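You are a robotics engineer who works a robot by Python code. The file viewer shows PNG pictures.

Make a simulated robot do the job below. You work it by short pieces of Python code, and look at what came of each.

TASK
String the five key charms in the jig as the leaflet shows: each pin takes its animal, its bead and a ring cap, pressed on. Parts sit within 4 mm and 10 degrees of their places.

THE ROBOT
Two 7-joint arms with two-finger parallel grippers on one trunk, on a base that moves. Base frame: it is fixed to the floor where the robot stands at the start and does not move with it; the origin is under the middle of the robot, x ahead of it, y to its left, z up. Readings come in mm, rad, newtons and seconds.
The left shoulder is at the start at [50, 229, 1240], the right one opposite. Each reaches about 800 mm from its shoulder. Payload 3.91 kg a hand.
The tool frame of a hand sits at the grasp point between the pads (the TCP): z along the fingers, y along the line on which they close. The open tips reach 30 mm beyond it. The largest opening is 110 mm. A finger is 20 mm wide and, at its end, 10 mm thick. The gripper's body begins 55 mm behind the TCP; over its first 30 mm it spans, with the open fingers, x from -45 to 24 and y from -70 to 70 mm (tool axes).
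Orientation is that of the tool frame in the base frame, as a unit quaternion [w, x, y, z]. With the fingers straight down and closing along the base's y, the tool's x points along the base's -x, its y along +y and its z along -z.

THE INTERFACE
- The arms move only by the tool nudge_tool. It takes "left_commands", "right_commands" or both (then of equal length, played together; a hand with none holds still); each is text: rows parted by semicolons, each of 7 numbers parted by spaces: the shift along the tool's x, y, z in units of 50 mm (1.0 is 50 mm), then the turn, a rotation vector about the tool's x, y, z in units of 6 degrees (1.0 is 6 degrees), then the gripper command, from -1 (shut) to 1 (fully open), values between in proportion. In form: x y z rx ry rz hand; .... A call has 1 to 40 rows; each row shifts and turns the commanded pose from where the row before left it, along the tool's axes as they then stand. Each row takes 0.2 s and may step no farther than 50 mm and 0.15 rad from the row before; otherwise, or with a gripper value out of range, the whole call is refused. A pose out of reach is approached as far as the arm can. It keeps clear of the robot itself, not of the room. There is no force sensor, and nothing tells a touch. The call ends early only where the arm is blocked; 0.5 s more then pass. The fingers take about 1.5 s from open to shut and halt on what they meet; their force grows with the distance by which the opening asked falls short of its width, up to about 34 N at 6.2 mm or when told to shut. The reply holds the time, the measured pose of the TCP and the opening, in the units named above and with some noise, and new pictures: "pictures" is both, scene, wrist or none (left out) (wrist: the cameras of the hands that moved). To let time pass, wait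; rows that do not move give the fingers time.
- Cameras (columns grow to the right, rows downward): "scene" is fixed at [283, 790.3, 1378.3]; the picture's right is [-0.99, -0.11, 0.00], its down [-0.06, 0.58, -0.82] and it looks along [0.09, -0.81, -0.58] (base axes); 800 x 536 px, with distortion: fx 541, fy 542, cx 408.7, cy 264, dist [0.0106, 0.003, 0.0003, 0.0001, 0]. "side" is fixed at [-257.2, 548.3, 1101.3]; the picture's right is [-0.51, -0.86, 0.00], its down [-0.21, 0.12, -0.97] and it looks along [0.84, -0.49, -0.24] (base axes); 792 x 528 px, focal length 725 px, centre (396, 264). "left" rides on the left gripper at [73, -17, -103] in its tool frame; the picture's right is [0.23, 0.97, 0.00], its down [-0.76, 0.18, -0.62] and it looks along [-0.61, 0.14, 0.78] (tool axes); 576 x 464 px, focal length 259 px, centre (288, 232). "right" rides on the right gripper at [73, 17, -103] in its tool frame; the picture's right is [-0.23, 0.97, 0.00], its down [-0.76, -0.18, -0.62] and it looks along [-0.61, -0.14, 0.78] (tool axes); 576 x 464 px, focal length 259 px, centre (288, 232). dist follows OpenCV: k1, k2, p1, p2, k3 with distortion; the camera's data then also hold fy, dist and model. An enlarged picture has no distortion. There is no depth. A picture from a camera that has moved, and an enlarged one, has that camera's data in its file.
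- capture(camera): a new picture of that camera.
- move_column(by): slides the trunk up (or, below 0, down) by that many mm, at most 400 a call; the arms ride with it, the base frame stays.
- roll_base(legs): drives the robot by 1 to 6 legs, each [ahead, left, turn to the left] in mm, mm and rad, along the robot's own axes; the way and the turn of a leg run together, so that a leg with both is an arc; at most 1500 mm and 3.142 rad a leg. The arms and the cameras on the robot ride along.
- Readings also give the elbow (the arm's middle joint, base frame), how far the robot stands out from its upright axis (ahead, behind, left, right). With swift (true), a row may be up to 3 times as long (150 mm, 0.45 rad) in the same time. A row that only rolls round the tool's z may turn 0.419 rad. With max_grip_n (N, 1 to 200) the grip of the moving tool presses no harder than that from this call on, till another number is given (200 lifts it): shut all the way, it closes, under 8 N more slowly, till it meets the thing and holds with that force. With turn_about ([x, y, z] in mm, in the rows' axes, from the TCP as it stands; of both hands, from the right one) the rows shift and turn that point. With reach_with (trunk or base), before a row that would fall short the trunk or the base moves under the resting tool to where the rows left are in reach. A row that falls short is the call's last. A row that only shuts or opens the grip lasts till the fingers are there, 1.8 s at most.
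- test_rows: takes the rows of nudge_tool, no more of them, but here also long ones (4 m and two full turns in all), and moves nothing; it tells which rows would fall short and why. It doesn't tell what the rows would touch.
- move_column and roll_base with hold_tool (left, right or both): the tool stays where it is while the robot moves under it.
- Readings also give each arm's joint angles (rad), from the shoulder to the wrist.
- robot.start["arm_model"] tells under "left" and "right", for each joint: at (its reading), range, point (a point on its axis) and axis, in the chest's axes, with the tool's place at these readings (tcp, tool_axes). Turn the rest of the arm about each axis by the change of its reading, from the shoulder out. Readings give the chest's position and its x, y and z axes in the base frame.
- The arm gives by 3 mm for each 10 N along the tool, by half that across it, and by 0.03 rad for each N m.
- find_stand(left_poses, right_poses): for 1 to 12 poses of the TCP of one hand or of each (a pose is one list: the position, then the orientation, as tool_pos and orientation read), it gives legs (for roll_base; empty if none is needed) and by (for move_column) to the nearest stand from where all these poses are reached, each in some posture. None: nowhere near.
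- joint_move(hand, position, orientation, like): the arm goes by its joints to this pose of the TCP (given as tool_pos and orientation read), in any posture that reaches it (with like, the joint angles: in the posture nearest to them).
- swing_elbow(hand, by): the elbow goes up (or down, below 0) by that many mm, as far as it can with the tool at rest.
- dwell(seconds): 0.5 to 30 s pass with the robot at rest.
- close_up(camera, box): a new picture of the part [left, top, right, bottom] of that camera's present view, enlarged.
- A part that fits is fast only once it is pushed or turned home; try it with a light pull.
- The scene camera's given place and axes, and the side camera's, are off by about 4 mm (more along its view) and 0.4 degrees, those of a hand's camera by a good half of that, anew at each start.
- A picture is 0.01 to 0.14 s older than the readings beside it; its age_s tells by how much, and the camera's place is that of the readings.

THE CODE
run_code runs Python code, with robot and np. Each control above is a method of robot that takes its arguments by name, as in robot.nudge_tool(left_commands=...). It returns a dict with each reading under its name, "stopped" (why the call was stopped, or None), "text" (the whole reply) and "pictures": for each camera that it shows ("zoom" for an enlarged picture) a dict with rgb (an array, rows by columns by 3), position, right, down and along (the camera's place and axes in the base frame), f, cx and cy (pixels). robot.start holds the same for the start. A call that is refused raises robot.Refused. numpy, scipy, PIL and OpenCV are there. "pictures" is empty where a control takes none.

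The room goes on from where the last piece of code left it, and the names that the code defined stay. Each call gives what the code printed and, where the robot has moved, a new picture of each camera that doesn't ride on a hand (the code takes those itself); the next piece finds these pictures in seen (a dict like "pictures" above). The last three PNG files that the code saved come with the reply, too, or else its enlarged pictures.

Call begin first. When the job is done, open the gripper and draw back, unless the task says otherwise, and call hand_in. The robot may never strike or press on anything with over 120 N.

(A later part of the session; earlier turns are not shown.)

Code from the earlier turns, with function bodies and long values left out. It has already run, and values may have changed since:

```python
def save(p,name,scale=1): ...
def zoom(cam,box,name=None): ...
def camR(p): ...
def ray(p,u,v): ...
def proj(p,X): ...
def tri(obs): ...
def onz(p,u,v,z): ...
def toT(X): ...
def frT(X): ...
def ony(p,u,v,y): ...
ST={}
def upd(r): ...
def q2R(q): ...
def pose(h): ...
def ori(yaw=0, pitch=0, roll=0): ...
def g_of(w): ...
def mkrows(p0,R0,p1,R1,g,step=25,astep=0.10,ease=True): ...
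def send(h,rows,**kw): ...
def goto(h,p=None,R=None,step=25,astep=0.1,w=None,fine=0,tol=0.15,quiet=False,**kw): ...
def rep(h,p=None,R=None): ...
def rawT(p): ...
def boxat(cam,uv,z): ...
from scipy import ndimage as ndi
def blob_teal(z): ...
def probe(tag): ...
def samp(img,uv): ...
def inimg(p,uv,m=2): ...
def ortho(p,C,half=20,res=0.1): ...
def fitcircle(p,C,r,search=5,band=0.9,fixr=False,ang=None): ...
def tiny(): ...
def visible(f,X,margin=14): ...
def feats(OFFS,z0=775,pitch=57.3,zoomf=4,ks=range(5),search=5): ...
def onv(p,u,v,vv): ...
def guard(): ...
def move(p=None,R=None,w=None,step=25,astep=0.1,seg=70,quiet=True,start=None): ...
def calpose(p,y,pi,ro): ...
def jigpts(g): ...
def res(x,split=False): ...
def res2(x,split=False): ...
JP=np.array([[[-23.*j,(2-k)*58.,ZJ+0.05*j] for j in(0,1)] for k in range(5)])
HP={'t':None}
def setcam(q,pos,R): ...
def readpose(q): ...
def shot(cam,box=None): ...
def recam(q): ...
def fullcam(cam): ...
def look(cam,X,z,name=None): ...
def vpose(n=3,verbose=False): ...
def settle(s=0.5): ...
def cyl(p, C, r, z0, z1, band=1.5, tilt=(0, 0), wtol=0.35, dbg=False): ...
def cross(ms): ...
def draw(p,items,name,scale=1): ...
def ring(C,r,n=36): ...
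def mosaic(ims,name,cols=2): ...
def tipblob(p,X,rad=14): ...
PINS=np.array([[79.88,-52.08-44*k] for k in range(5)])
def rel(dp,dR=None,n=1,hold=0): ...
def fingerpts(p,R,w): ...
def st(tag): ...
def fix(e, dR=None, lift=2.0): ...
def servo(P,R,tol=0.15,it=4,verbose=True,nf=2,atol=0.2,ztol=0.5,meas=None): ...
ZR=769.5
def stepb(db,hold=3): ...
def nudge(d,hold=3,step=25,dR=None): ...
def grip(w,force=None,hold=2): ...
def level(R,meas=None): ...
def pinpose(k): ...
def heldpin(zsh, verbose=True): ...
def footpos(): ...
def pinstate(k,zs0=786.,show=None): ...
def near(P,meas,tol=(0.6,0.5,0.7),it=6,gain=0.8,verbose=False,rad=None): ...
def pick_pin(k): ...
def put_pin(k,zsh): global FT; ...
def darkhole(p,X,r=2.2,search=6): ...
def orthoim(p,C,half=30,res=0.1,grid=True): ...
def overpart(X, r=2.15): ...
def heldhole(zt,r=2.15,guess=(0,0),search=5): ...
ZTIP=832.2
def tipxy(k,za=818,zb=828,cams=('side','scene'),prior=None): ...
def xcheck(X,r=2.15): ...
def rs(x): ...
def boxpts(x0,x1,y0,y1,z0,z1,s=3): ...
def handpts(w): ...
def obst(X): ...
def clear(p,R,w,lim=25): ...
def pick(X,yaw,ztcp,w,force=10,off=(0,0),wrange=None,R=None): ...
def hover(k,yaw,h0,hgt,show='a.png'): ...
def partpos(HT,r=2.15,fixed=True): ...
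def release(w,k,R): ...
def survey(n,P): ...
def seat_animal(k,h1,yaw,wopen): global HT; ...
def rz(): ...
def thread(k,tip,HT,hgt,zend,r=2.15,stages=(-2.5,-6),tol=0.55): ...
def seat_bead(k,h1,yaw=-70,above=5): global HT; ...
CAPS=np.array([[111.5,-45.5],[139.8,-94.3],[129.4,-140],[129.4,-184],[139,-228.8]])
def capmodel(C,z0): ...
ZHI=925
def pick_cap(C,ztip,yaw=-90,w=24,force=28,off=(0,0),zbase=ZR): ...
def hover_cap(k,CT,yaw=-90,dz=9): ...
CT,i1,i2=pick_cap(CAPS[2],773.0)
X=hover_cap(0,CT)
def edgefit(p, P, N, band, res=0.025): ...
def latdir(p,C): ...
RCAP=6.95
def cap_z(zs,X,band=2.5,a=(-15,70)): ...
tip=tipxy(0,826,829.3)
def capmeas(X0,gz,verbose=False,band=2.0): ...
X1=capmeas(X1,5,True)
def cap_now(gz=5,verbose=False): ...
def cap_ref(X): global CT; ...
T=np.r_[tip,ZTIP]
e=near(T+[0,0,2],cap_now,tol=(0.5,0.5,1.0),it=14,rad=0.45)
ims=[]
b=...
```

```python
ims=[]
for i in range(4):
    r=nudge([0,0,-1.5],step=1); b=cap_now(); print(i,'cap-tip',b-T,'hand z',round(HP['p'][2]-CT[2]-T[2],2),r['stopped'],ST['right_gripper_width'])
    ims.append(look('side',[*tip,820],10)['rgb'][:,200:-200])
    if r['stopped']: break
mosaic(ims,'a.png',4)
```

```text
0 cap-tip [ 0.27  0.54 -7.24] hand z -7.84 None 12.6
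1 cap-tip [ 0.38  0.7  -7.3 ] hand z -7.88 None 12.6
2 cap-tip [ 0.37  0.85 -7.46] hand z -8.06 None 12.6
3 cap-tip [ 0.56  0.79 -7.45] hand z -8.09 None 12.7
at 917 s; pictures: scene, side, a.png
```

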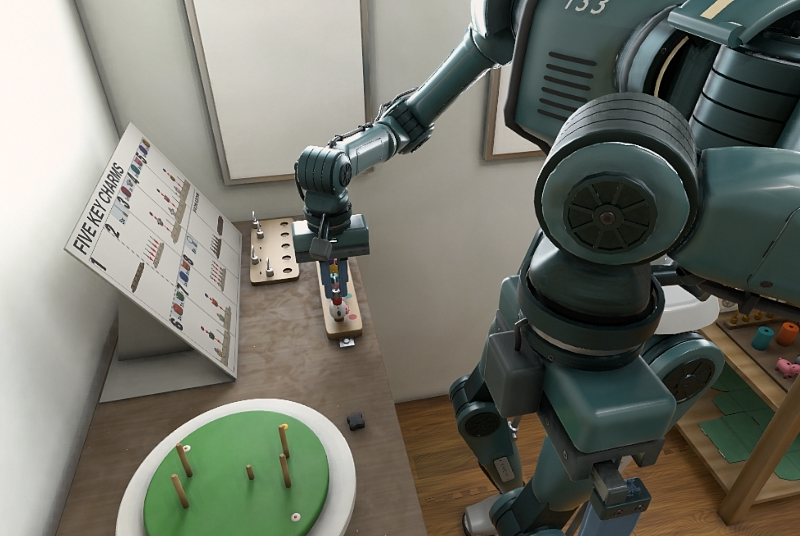

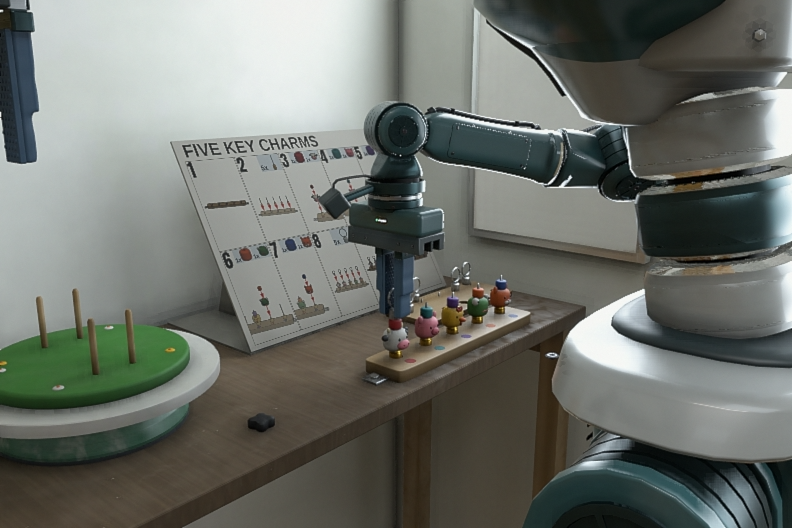

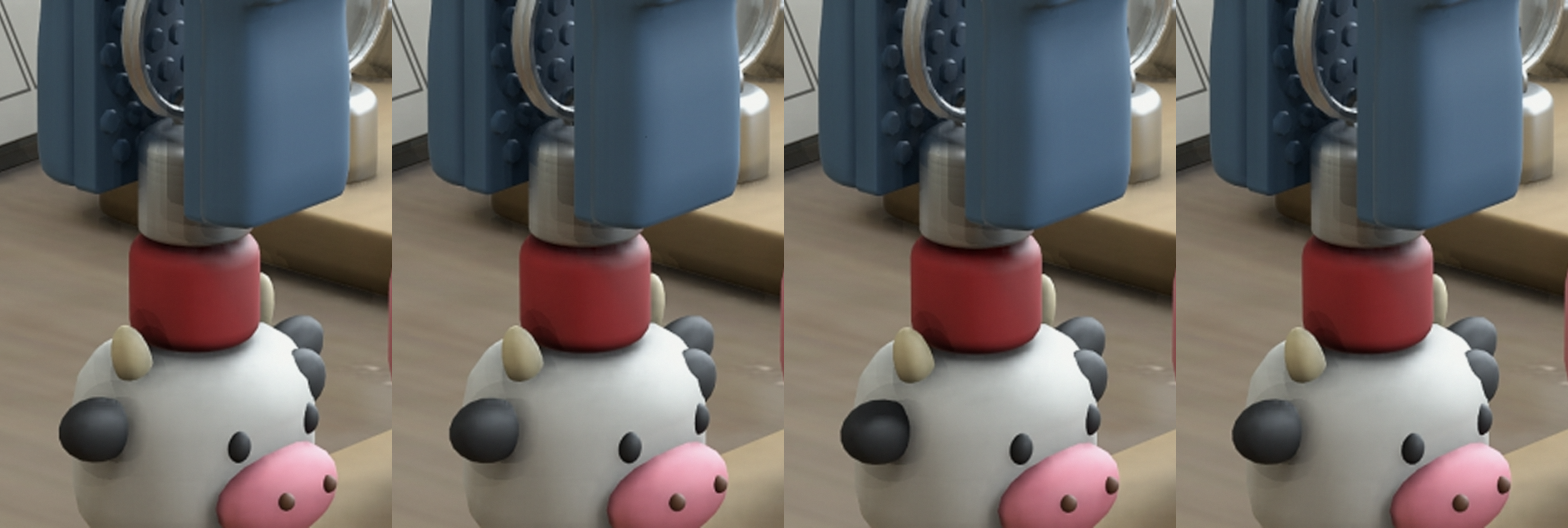

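```python
def shiftz(a,b,X,hw=7,z0=-4,z1=4):
    # vertical shift (mm) of the patch around X between two side pictures of the same box
    d,n=latdir(a,X); ss=np.arange(-hw,hw,0.2); zz=np.arange(z0,z1,0.1)
    def patch(p,dz): return samp(p['rgb'].astype(np.float32),proj(p,np.array(X)+ss[:,None,None]*n+(zz+dz)[None,:,None]*np.array([0,0,1.])))
    A=patch(a,0); ds=np.arange(-3,8,0.1); sc=[np.abs(patch(b,q)-A).mean() for q in ds]; return round(float(ds[np.argmin(sc)]),2)
ref=look('side',[*tip,805],7); ims=[ref['rgb'][:,200:-200]]
for dz in(4,2,2):
    nudge([0,0,dz],step=1); b=cap_now(); z=look('side',[*tip,805],7)
    print('cap-tip',b-T,'animal rise',shiftz(ref,z,[*tip,800],12,-8,8)); ims.append(z['rgb'][:,200:-200])
mosaic(ims,'a.png',4)
```

```text
cap-tip [ 0.11  0.45 -7.28] animal rise 0.1
cap-tip [-0.07 -0.33 -7.11] animal rise 0.5
cap-tip [-0.3  -0.32 -4.92] animal rise 2.7
at 921 s; pictures: scene, side, a.png
```

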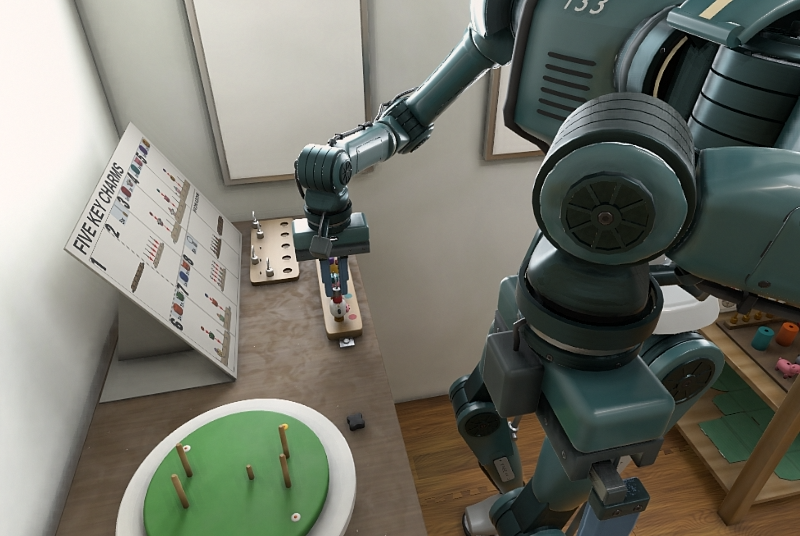

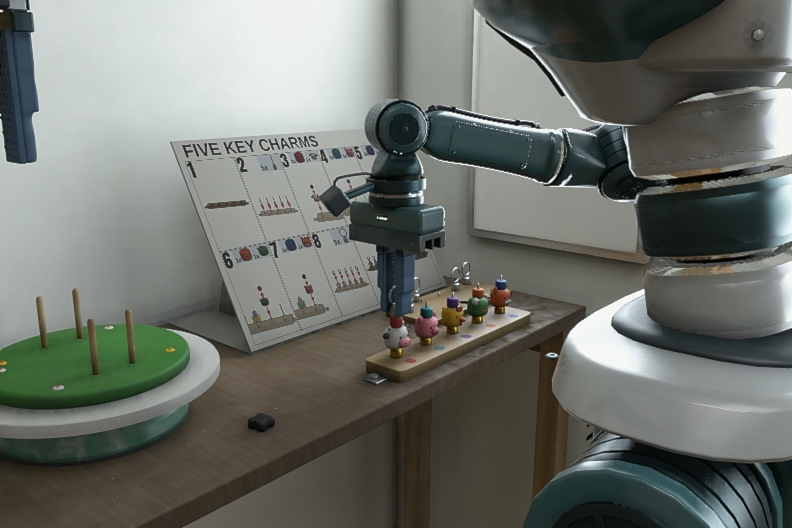

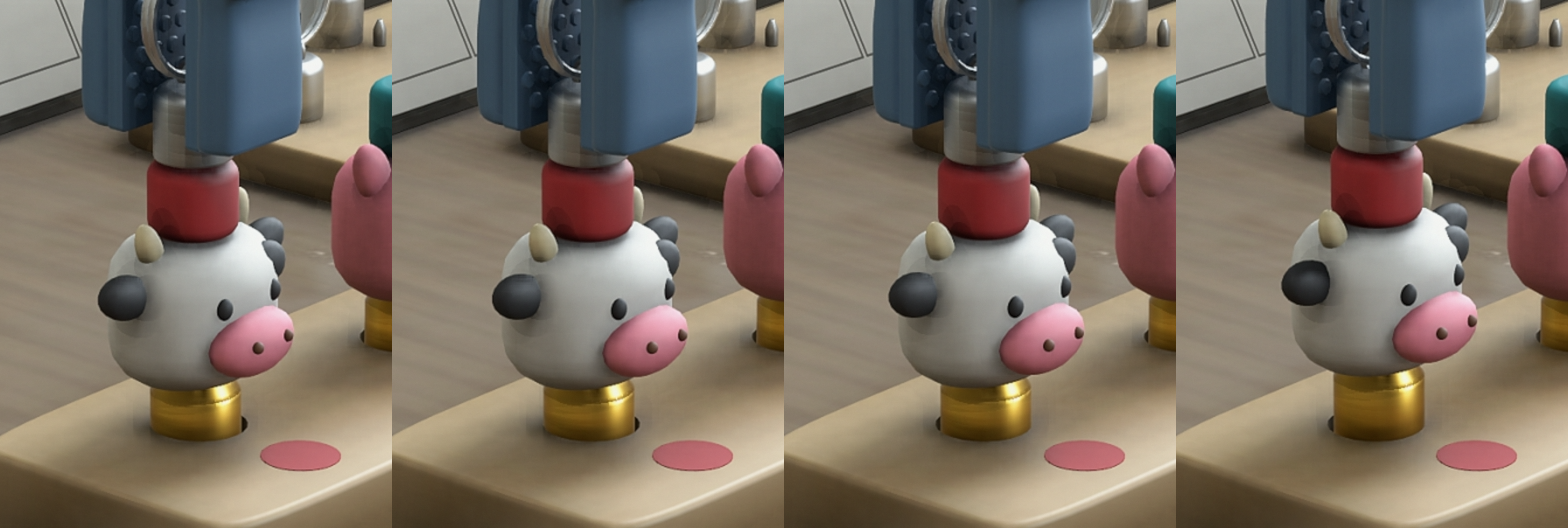

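```python
nudge([0,0,-3],step=1); b=cap_now(); print(b-T)
def tipsz(Xc,zt0,band=2.5,w=None):
    # height of the fingertips from the side camera: lower edge of the near finger's +v face, hand at yaw -90 with its centre at Xc
    w=ST['right_gripper_width'] if w is None else w
    zs=look('side',[Xc[0],Xc[1],zt0],6)
    P=np.array([[Xc[0]-w/2-a,Xc[1]+10,zt0] for a in np.linspace(1.5,7,15)]); t,s=edgefit(zs,P,np.array([0,0,1.]),band)
    P2=np.array([[Xc[0]+w/2+a,Xc[1]+10,zt0] for a in np.linspace(1.5,7,15)]); t2,s2=edgefit(zs,P2,np.array([0,0,1.]),band)
    return zt0+t,s,zt0+t2,s2
print('tips',tipsz(rz(),b[2]+5),'reading',HP['p'][2]-30)
grip(26,hold=3); settle(); print('tips',tipsz(rz(),b[2]+5),'reading',HP['p'][2]-30)
nudge([0,0,45],step=5,hold=0); p,_=pose('right'); move([p[0],p[1],ZHI],ori(-90),step=15); settle()
mosaic([look('side',[*tip,820],6),look('scene',[*tip,820],6)],'a.png')
```

```text
[-0.15 -0.19 -7.18]
tips (np.float64(830.9929413643385), np.float64(10.36091831088266), np.float64(830.8929413643385), np.float64(35.023825865328085)) reading 830.789012188455
tips (np.float64(829.3429413643386), np.float64(44.893972663927855), np.float64(829.2679413643385), np.float64(39.70320990751689)) reading 829.7157252580564
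at 928 s; pictures: scene, side, a.png
```

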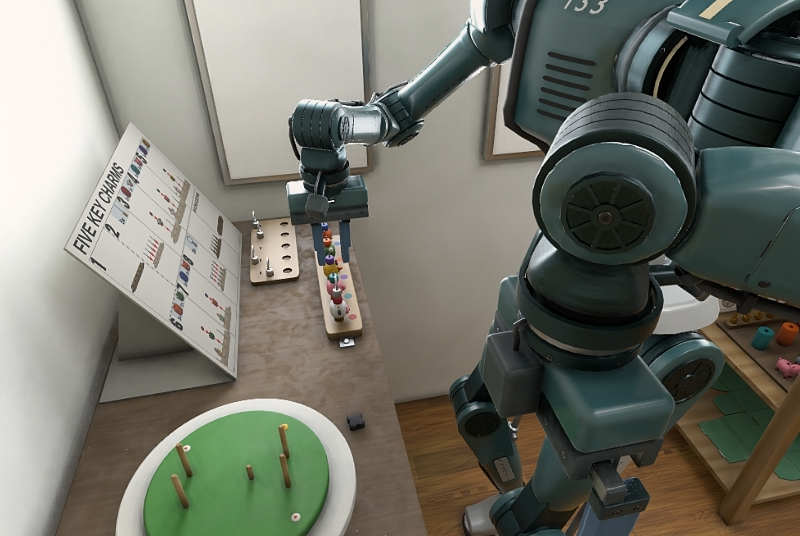

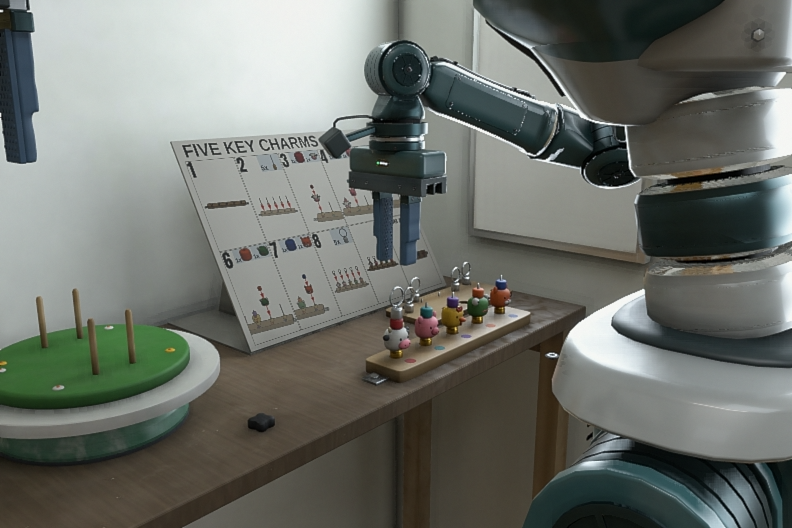

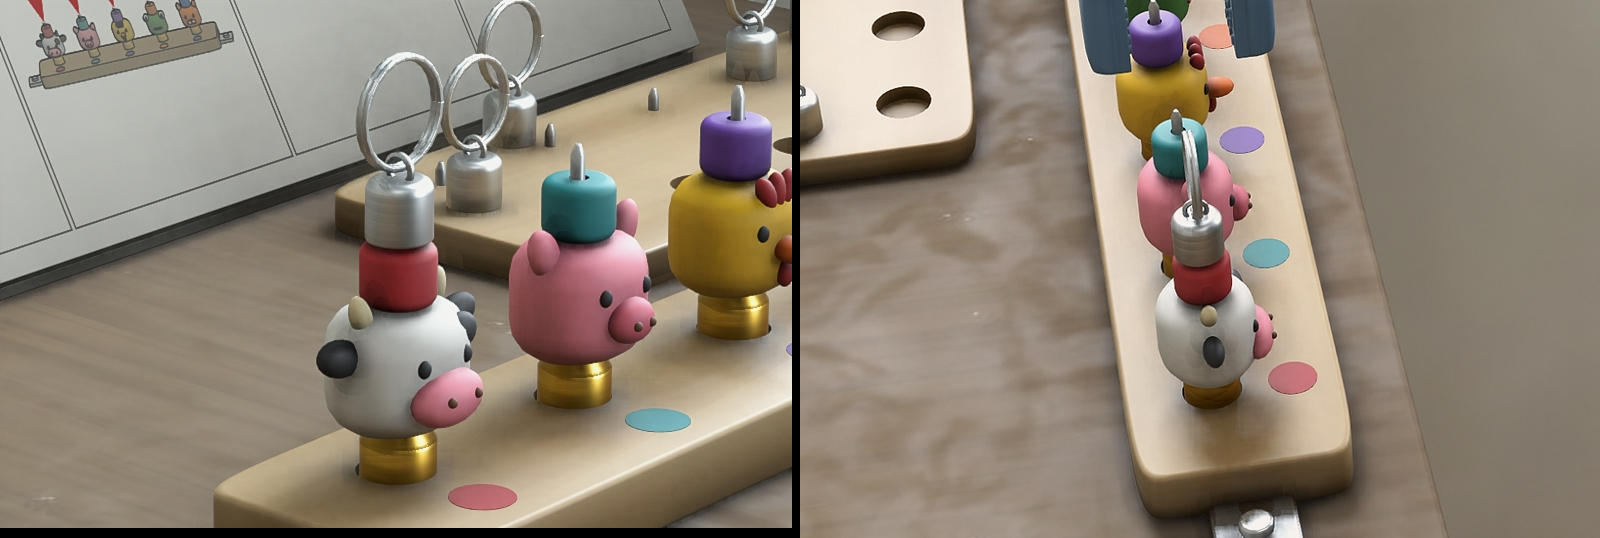

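```python
for k in(0,2,4):
    z=look('scene',[*PINS[k],ZR],6); c=fitcircle(z,[*PINS[k],ZR],8.6,search=3); print('rack hole',k,c['C'][:2]-PINS[k],round(c['r'],2),round(c['q'],2))
TIPS={}
move([20,-30,ZHI],ori(0)); settle(); vpose(5,True)
for k in(1,2,3,4):
    H=JP[k,0]; ims=[look(c,[H[0],H[1],828],6) for c in('side','scene','right')]
    ms=[cyl(q,H,1.55,826,829.3,band=1.5,wtol=0.2) for q in ims]
    tb=tipblob(ims[2],np.r_[H[:2],832.0],rad=16)
    print(k,[m and (float(round(m['off'],2)),round(m['s'])) for m in ms],cross(ms[:2])[0]-H[:2],onz(ims[2],*tb[0],832.0)[:2]-H[:2])
    TIPS[k]=onz(ims[2],*tb[0],832.0)[:2]
save(look('right',[0,-30,815],1.8),'a.png',1.3)
```

```text
rack hole 0 [-0.05  0.33] 8.7 0.88
rack hole 2 [-0.11  0.15] 8.69 0.87
rack hole 4 [ 0.06 -0.08] 8.7 0.94
  elbow [-176. -219. 1098.] -> [-193. -197. 1053.]
  elbow [-206. -226. 1083.] -> [-222. -196. 1033.]
vpose n 5 p [ 20.35 -31.17 923.51] d [-0.09  0.35  0.21] rms 0.006
1 [(-0.2, 56), (-0.3, 90), (0.27, 27)] [-0.3   0.05] [-0.55 -0.35]
2 [(0.4, 53), (0.35, 111), (0.1, 84)] [0.36 0.19] [0.07 0.01]
3 [(-0.2, 38), (-0.05, 117), (-0.4, 50)] [-0.06 -0.27] [-0.32 -0.31]
4 [(-0.0, 33), (0.12, 92), (0.02, 57)] [ 0.12 -0.19] [-0.08  0.11]
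at 934 s; pictures: scene, side, a.png
```

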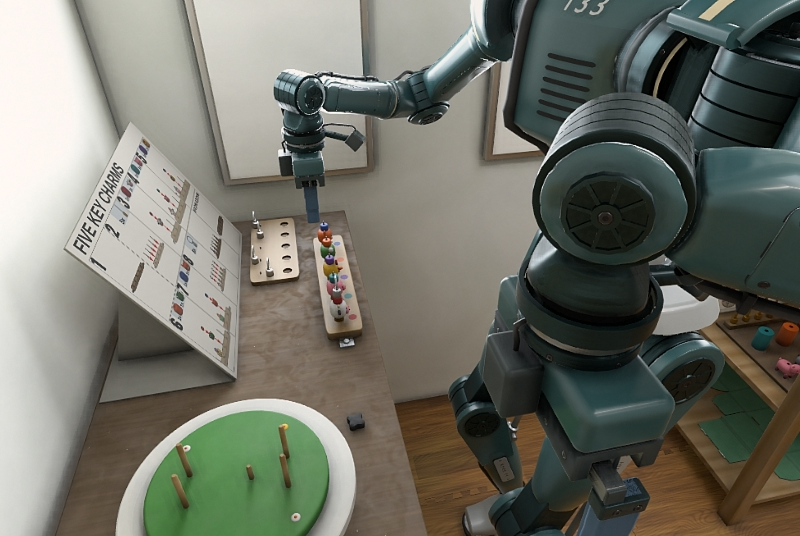

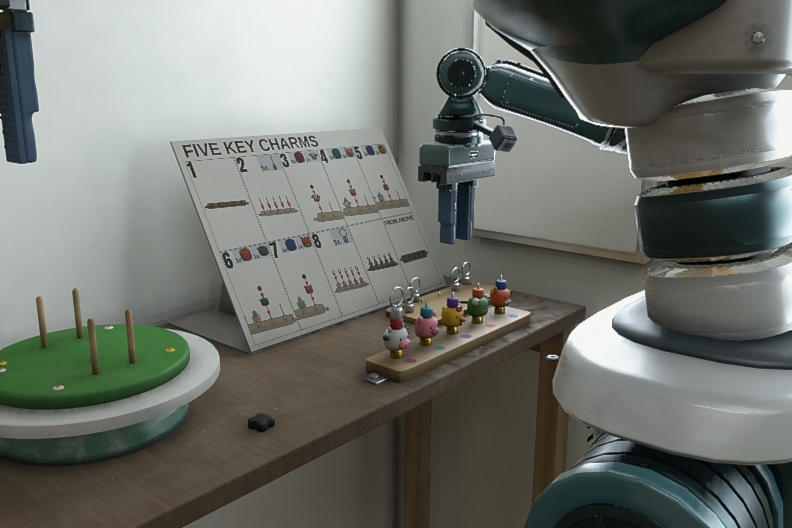

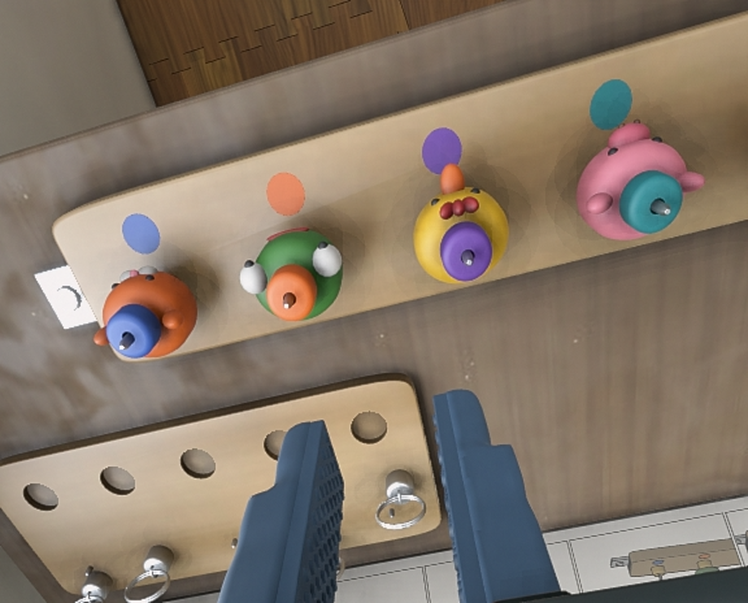

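```python
def hover_measure(k,name='a.png',extra=()):
    global tip,T
    X=hover_cap(k,CT); gz=CT[2]-30
    X1=capmeas(X,gz,True,2.5); X1=capmeas(X1,gz,True); cap_ref(X1); print('  CT',CT)
    tip=tipxy(k,826,829.3); T=np.r_[tip,ZTIP]
    ims=[draw(look(c,X1+[0,0,8],zz),capmodel(X1,X1[2])+[(T,(0,255,0))],None)[:,150:-150] for c,zz in(('side',9),('scene',10))]
    mosaic(ims+list(extra),name,3); return X1
move([100,-150,ZHI],ori(-90),w=24)
CT,i1,i2=pick_cap(CAPS[3],772.3)
X1=hover_measure(4,extra=[i2])
```

```text
elbow [-210. -213. 1064.] -> [-216. -173. 1014.]
  clear ['finger-leaflet 23.0', 'finger-table 12.8', 'body-leaflet 22.2']
  near: 1 tries, left [ 0.31  0.95 -0.77]
  near: 0 tries, left [-0.07 -0.01 -0.17]
  near: 2 tries, left [0.18 0.81 0.64]
  grip 12.8 cap foot in tool [ 0.87  0.15 32.15]
  elbow [-239. -221. 1060.] -> [-236. -184. 1015.]
  elbow [-282. -220. 1042.] -> [-287. -168.  992.]
vpose n 1 p [   0.94 -115.92  873.06] d [-0.14  0.18 -0.04] rms 0.0
  cap [   0.84 -115.58  838.43] fingers hw 17.95 s 34 20 32 ring off 0.6 1.45
  cap [   0.86 -115.66  838.3 ] fingers hw 17.93 s 28 35 34 ring off 0.57 1.48
  CT [ 0.32  0.03 34.75]
  tip 4 [ 0.05 -0.03] [36, 69]
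at 964 s; pictures: scene, side, a.png
```

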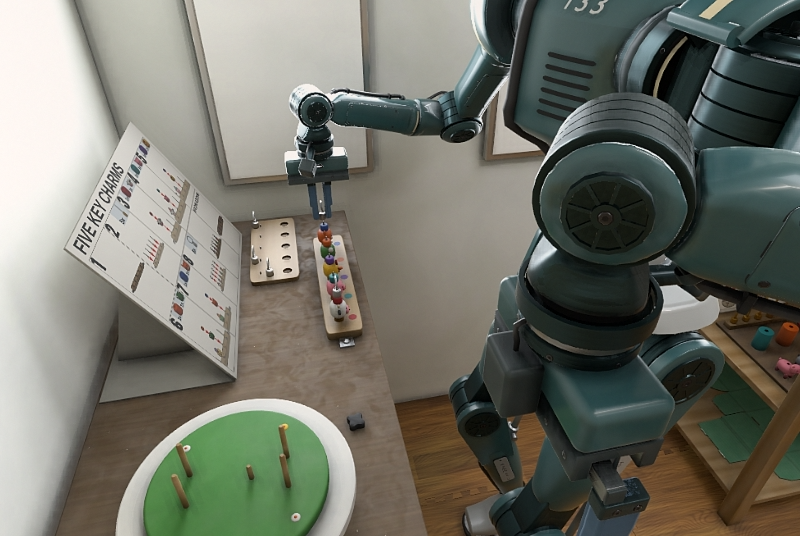

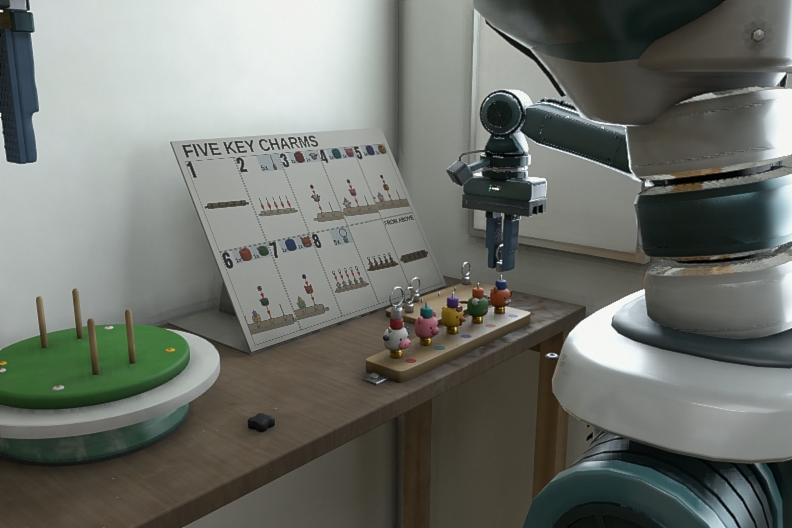

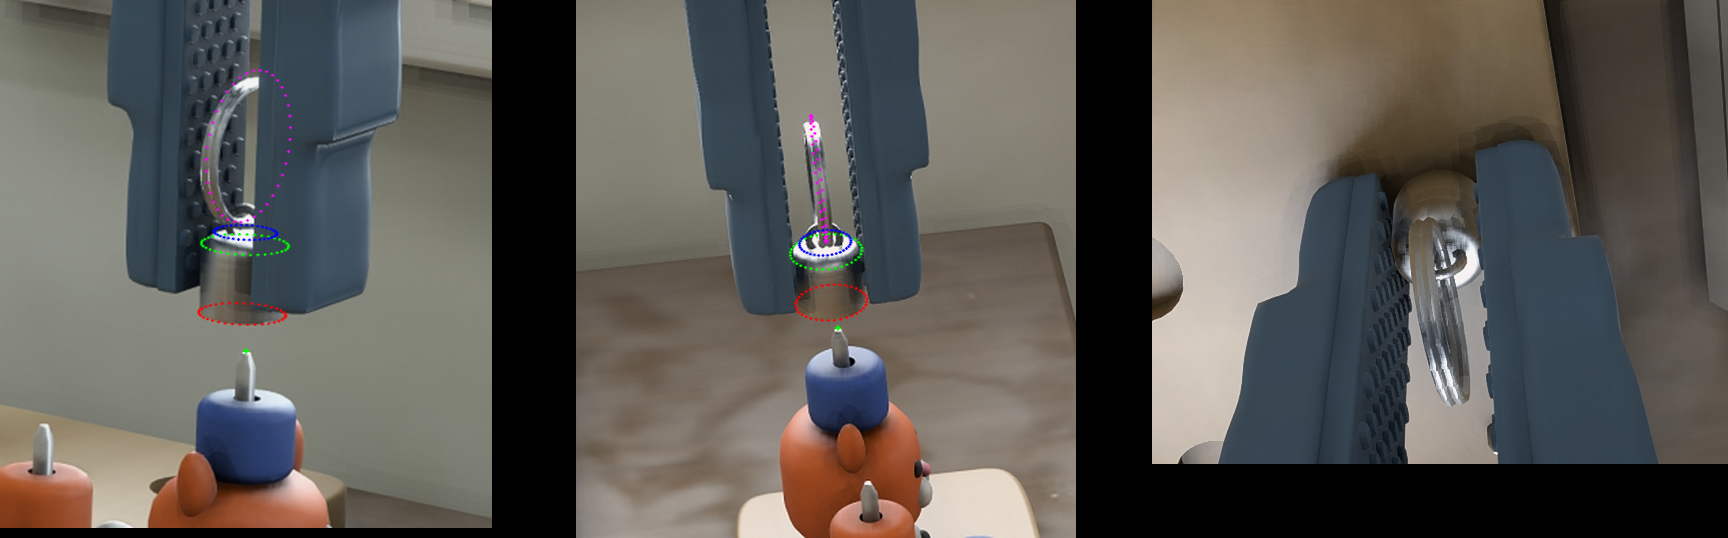

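```python
p,R=HP['p'],HP['R']
def toolview(q,half=18,res=0.08):
    # the tool's y=0.15 plane is edge-on, so resample the picture round the ray through the tool point (0,0,22)
    p,R=q['tool']; C=p+R@np.array([0,0,20.]); d=C-q['position']; d/=np.linalg.norm(d); a=R[:,1]-d*(R[:,1]@d); a/=np.linalg.norm(a); b=np.cross(d,a)
    g=np.arange(-half*1.4,half*1.4,res); h=np.arange(-half,half,res); X=C+g[:,None,None]*b+h[None,:,None]*a
    return np.clip(samp(q['rgb'].astype(np.float32),proj(q,X)),0,255).astype(np.uint8)
now=look('right',p+R@[0,0,22],4)
mosaic([toolview(i1),toolview(i2),toolview(now),draw(look('scene',X1+[0,0,8],18),capmodel(X1,X1[2]),None)[:,175:-175]],'a.png',4)
```

```text
at 964 s; pictures: a.png
```

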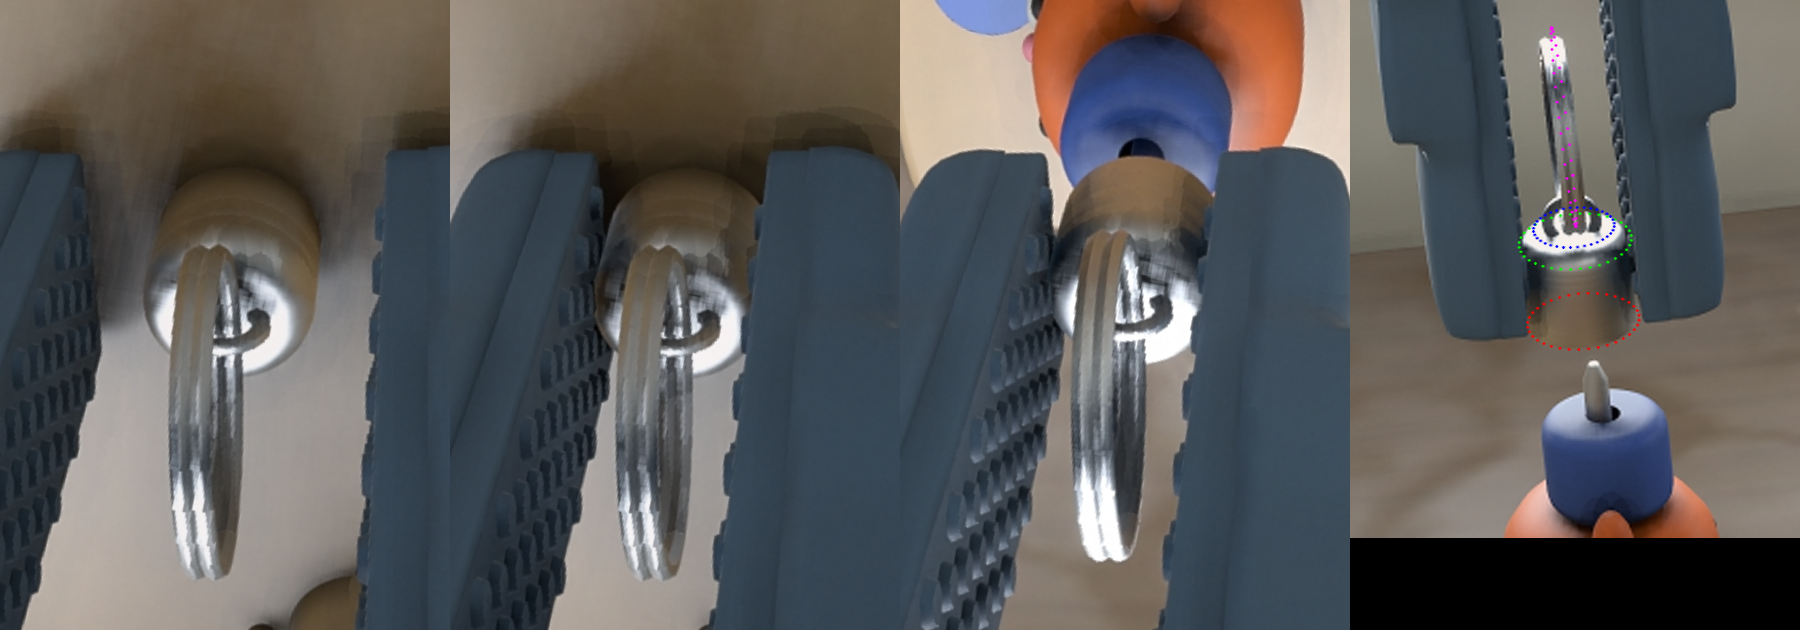

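```python
def seat_cap(k,X1,press=5.0):
    gz=CT[2]-30; now=lambda:cap_now(gz)
    nudge(T+[0,0,2.5]-X1,step=4)
    e=near(T+[0,0,2],now,tol=(0.5,0.5,1.0),it=14,rad=0.45); assert np.linalg.norm(e[:2])<0.8
    b=T+[0,0,2]-e; zc=b[2]
    for i in range(4):
        nudge([*(0.4*(T-b)[:2]),-2],step=1); zc-=2; b=now(); print('  ',i,'cap-tip',b-T,'lag %.1f'%(b[2]-zc))
        if b[2]-zc>2.2: print('  RESISTS'); return False
    extra=(zc-(T[2]-7.3))+press
    r=nudge([0,0,-extra],step=1.2,hold=4); b=now(); print('  pressed',b-T,r['stopped'])
    ref=look('side',[*tip,805],7); ims=[ref['rgb'][:,200:-200]]; up=0; rise=0
    for dz in(press,2,2):
        nudge([0,0,dz],step=1.2); b=now(); z=look('side',[*tip,805],7); rise=shiftz(ref,z,[*tip,800],12,-8,8)
        print('  pull: cap-tip',b-T,'animal rise',rise)
        if b[2]-T[2]>-5.5: break
    ims.append(z['rgb'][:,200:-200]); fast=rise>1.3
    nudge([0,0,-(b[2]-T[2]+7.3)-0.5],step=1); print('  back',now()-T,'fast',fast)
    if fast:
        grip(26,hold=3); settle(); nudge([0,0,45],step=5,hold=0); p,_=pose('right'); move([p[0],p[1],ZHI],ori(-90),step=15); settle()
    ims.append(look('side',[*tip,822],6)['rgb'][:,200:-200]); mosaic(ims,'a.png',3); return fast
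print(seat_cap(4,X1))
```

```text
near: 3 tries, left [-0.16 -0.32  0.  ]
   0 cap-tip [ 0.42 -1.21 -0.62] lag -0.6
   1 cap-tip [-0.25 -0.03 -2.49] lag -0.5
   2 cap-tip [-0.24  0.96 -4.56] lag -0.6
   3 cap-tip [-0.76  0.68 -6.63] lag -0.6
  pressed [ 0.06  0.38 -7.65] None
  pull: cap-tip [ 0.19  0.45 -7.23] animal rise 0.2
  pull: cap-tip [-0.13  0.59 -5.95] animal rise 1.3
  pull: cap-tip [-0.2   0.45 -4.21] animal rise 3.1
  back [-0.15  0.33 -6.69] fast True
  elbow [-269. -232. 1057.] -> [-271. -184. 1006.]
True
at 986 s; pictures: scene, side, a.png
```

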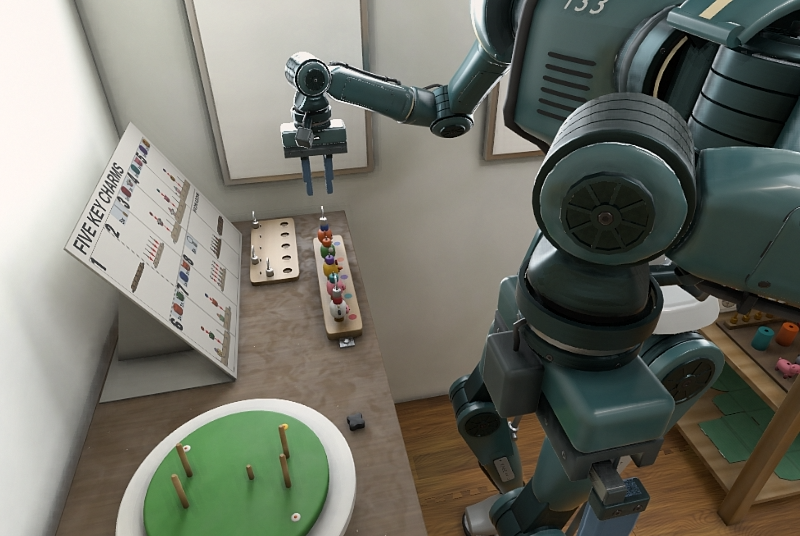

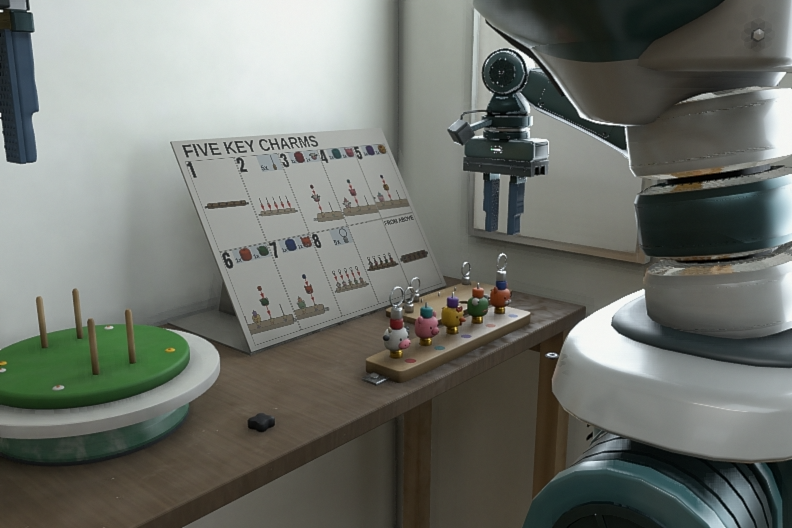

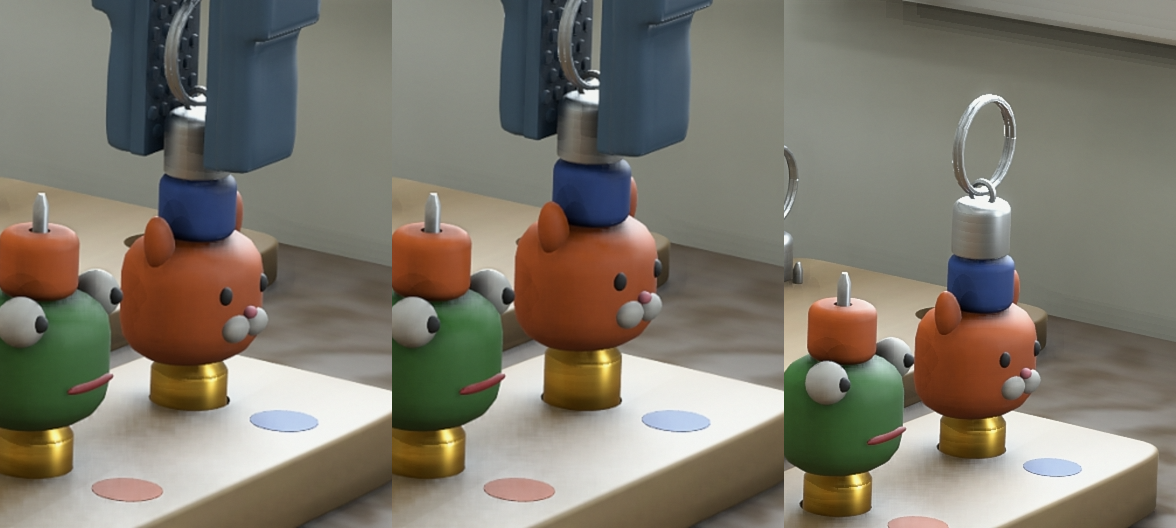

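```python
def shallow_approach(C,w=23):
    R=ori(-90); G=np.r_[C,777.4+30]; print('  clear',clear(G,R,w))
    move([G[0],G[1],ZHI],R,w=w); move([G[0],G[1],850],R,step=15); settle(); level(R)
    near([G[0],G[1],850],rz,tol=(1,1,1.5)); nudge(G+[0,0,5]-rz(),step=6); near(G+[0,0,5],rz,tol=(0.8,1.0,1.5))
    p=rz(); print('  reading',p,'tips',np.array(tipsz(p,p[2]-30))); return G
move([110,-200,ZHI],ori(-90),w=23)
G=shallow_approach(CAPS[4]); rep('right'); print(ST['right_joint angles'])
p=rz(); w=ST['right_gripper_width']
it=[(np.array([[p[0]+s*(w/2+a),p[1]+10,p[2]-30] for s in(-1,1) for a in np.linspace(1,8,8)]),(255,0,0))]
mosaic([draw(look('side',[*CAPS[4],785],12),it,None),draw(look('scene',[*CAPS[4],785],12),it,None)],'a.png')
```

```text
clear ['finger-leaflet 17.3', 'finger-table 17.9', 'body-leaflet 16.1']
  near: 4 tries, left [-0.54 -0.18  0.5 ]
  near: 1 tries, left [0.34 0.73 0.17]
  reading [ 139.37 -228.23  812.23] tips [782.53  23.45 782.58  32.11]
right T[ 138.23 -228.19  813.1 ] w=22.7 elbow[-152. -164. 1053.] t=999
[0.667, 0.641, -0.374, 0.845, 0.733, -1.459, 1.388]
at 999 s; pictures: scene, side, a.png
```

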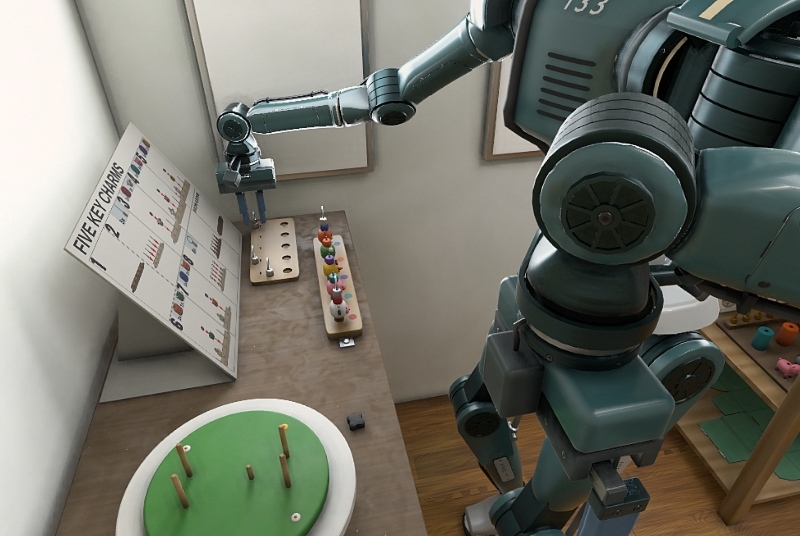

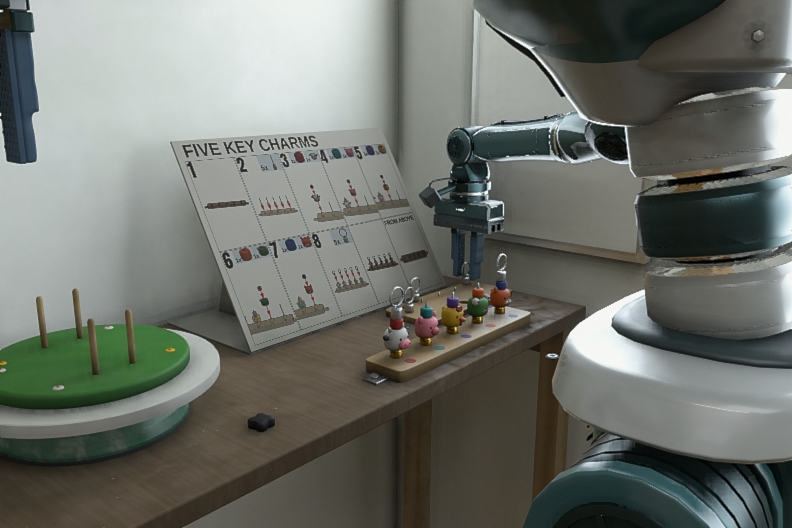

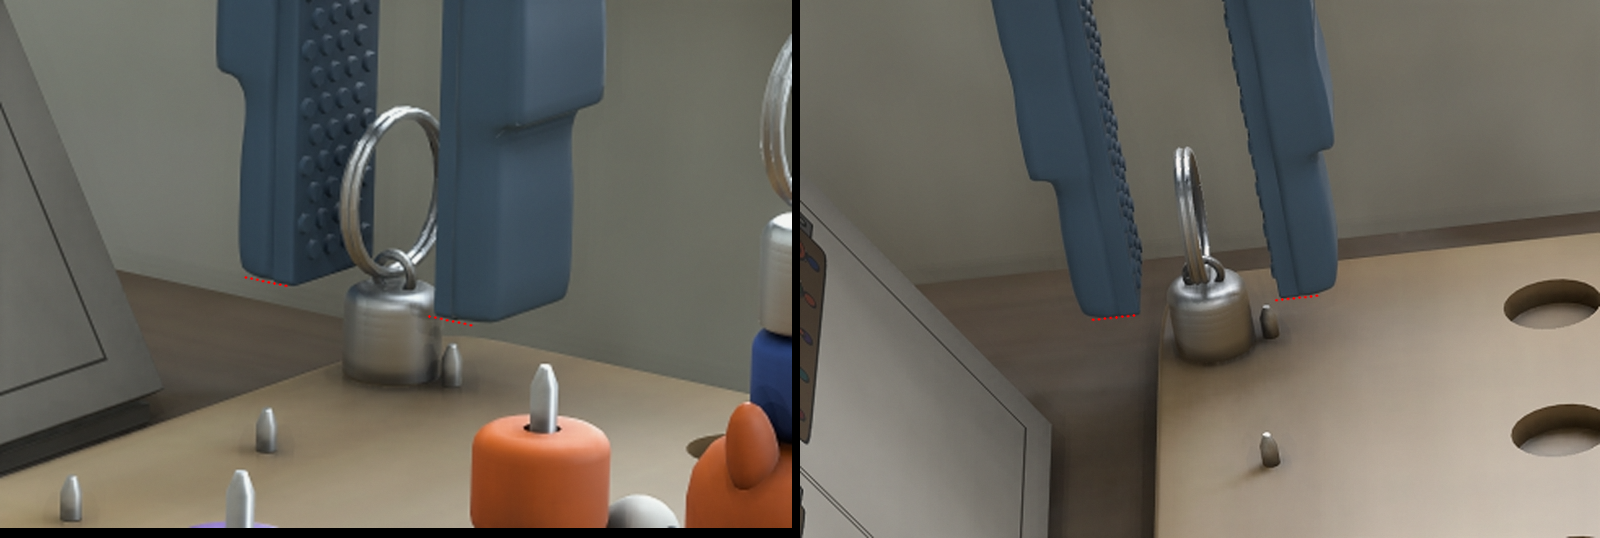

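```python
def tipsnow():
    p=rz(); a,s,b,s2=tipsz(p,p[2]-30); zr=p[2]-30
    c=[x for x,q in((a,s),(b,s2)) if q>12 and abs(x-zr)<1.5]
    z=(np.sum(c)+0.5*zr)/(len(c)+0.5); print('   tips %.2f (reading %.2f, seen %.2f %.2f)'%(z,zr,a,b)); return z
def shallow_lift(C):
    z=tipsnow()
    for i in range(5):
        nudge([0,0,(777.4-z)],step=1.5); z=tipsnow()
        if 776.7<z<777.9: break
    assert 776.5<z<778.2
    i1=look('right',np.r_[C,777],4); wd=grip(0,12,6); settle(); i2=look('right',np.r_[C,777],4); z=tipsnow(); print('  grip',wd); assert 11<wd<15
    pg=rz(); nudge([0,0,3],step=1); i3=look('right',np.r_[C,780],4); nudge([0,0,9],step=2); i4=look('right',np.r_[C,789],4)
    return z,np.r_[C,0]-pg,[toolview(i) for i in(i2,i3,i4)]
zg,offc,ims=shallow_lift(CAPS[4])
mosaic(ims+[look('side',[*CAPS[4],795],10)['rgb'][:,200:-200]],'a.png',4)
```

```text
tips 782.49 (reading 782.23, seen 782.53 782.58)
   tips 778.17 (reading 777.58, seen 778.38 778.25)
   tips 778.26 (reading 777.68, seen 778.48 778.33)
   tips 776.81 (reading 776.55, seen 776.95 776.80)
   tips 776.76 (reading 776.64, seen 777.19 776.82)
  grip 13.2
at 1008 s; pictures: scene, side, a.png
```

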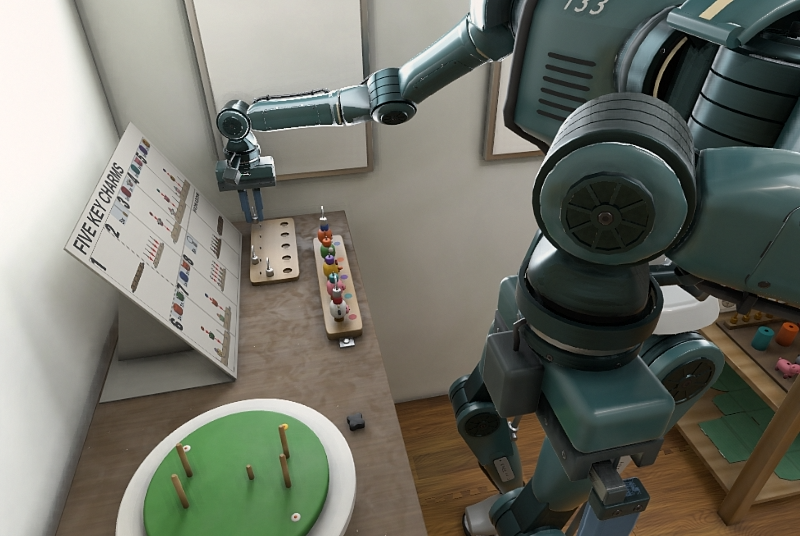

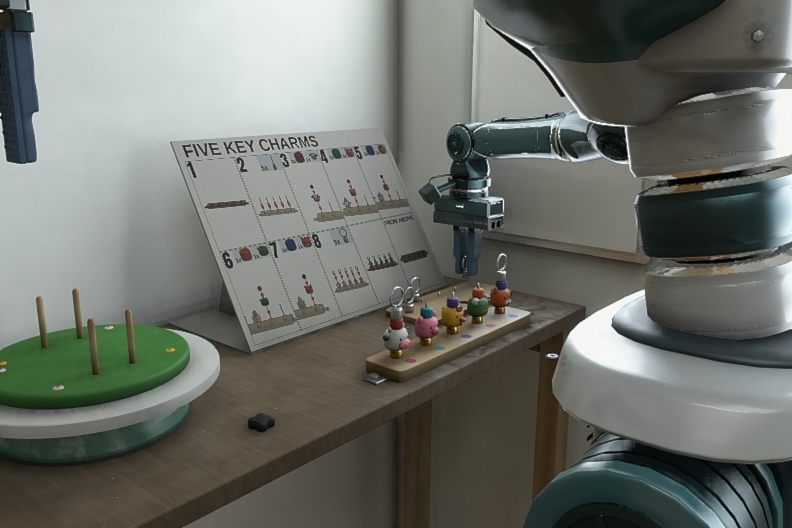

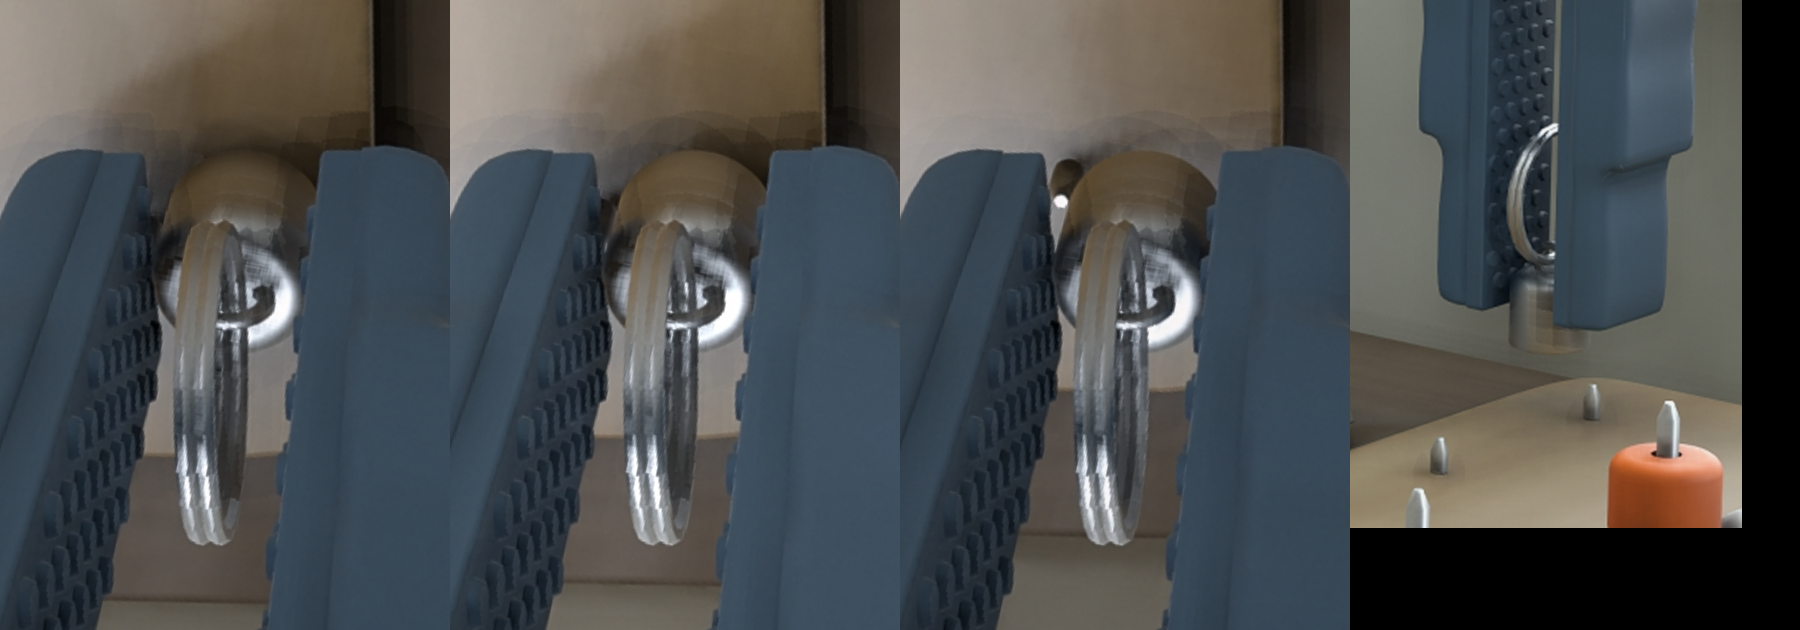

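```python
def regrip(S,zg,offc):
    global CT
    R=ori(-90); p=rz(); nudge([S[0]-p[0],S[1]-p[1],0],step=6); nudge([0,0,zg+30+3-rz()[2]],step=2)
    nudge([0,0,zg-0.2-tipsnow()],step=1); z=tipsnow()
    if z>zg+0.6: nudge([0,0,-1],step=1); z=tipsnow()
    C=(rz()+offc)[:2]; grip(23,hold=3); settle()
    nudge([0,0,773.0-tipsnow()],step=1.5); z=tipsnow(); i1=look('right',np.r_[C,777],4)
    wd=grip(0,28,6); settle(); i2=look('right',np.r_[C,777],4); print('  grip',wd); assert 11<wd<15
    CT=(np.r_[C,ZR]-rz())@HP['R']; CT[1]=0.15; CT[2]=30+z-ZR; print('  CT',CT)
    nudge([0,0,12],step=2,hold=0); p=rz(); move([p[0],p[1],ZHI],R,step=15); return i1,i2
i1,i2=regrip([118,-206],zg,offc)
X1=hover_measure(3,extra=[toolview(i2)[50:-50],toolview(look('right',HP['p']-[0,0,22],4))[50:-50]][:1])
```

```text
tips 778.83 (reading 778.96, seen 778.81 778.79)
   tips 776.99 (reading 776.87, seen 776.87 777.05)
   tips 776.93 (reading 776.88, seen 776.90 776.98)
   tips 771.78 (reading 771.13, seen 772.53 772.11)
  grip 12.8
  CT [-0.28  0.15 32.28]
  elbow [-237. -227. 1060.] -> [-239. -183. 1016.]
vpose n 1 p [  0.18 -55.46 873.32] d [-0.42  0.33 -0.04] rms 0.0
  cap [  0.37 -55.9  841.06] fingers hw 18.05 s 39 26 37 ring off -0.08 1.4
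  cap [  0.37 -55.9  841.06] fingers hw 18.05 s 38 25 37 ring off -0.1 1.4
  CT [-0.41  0.12 32.26]
  tip 3 [-0.06 -0.27] [44, 111]
at 1030 s; pictures: scene, side, a.png
```

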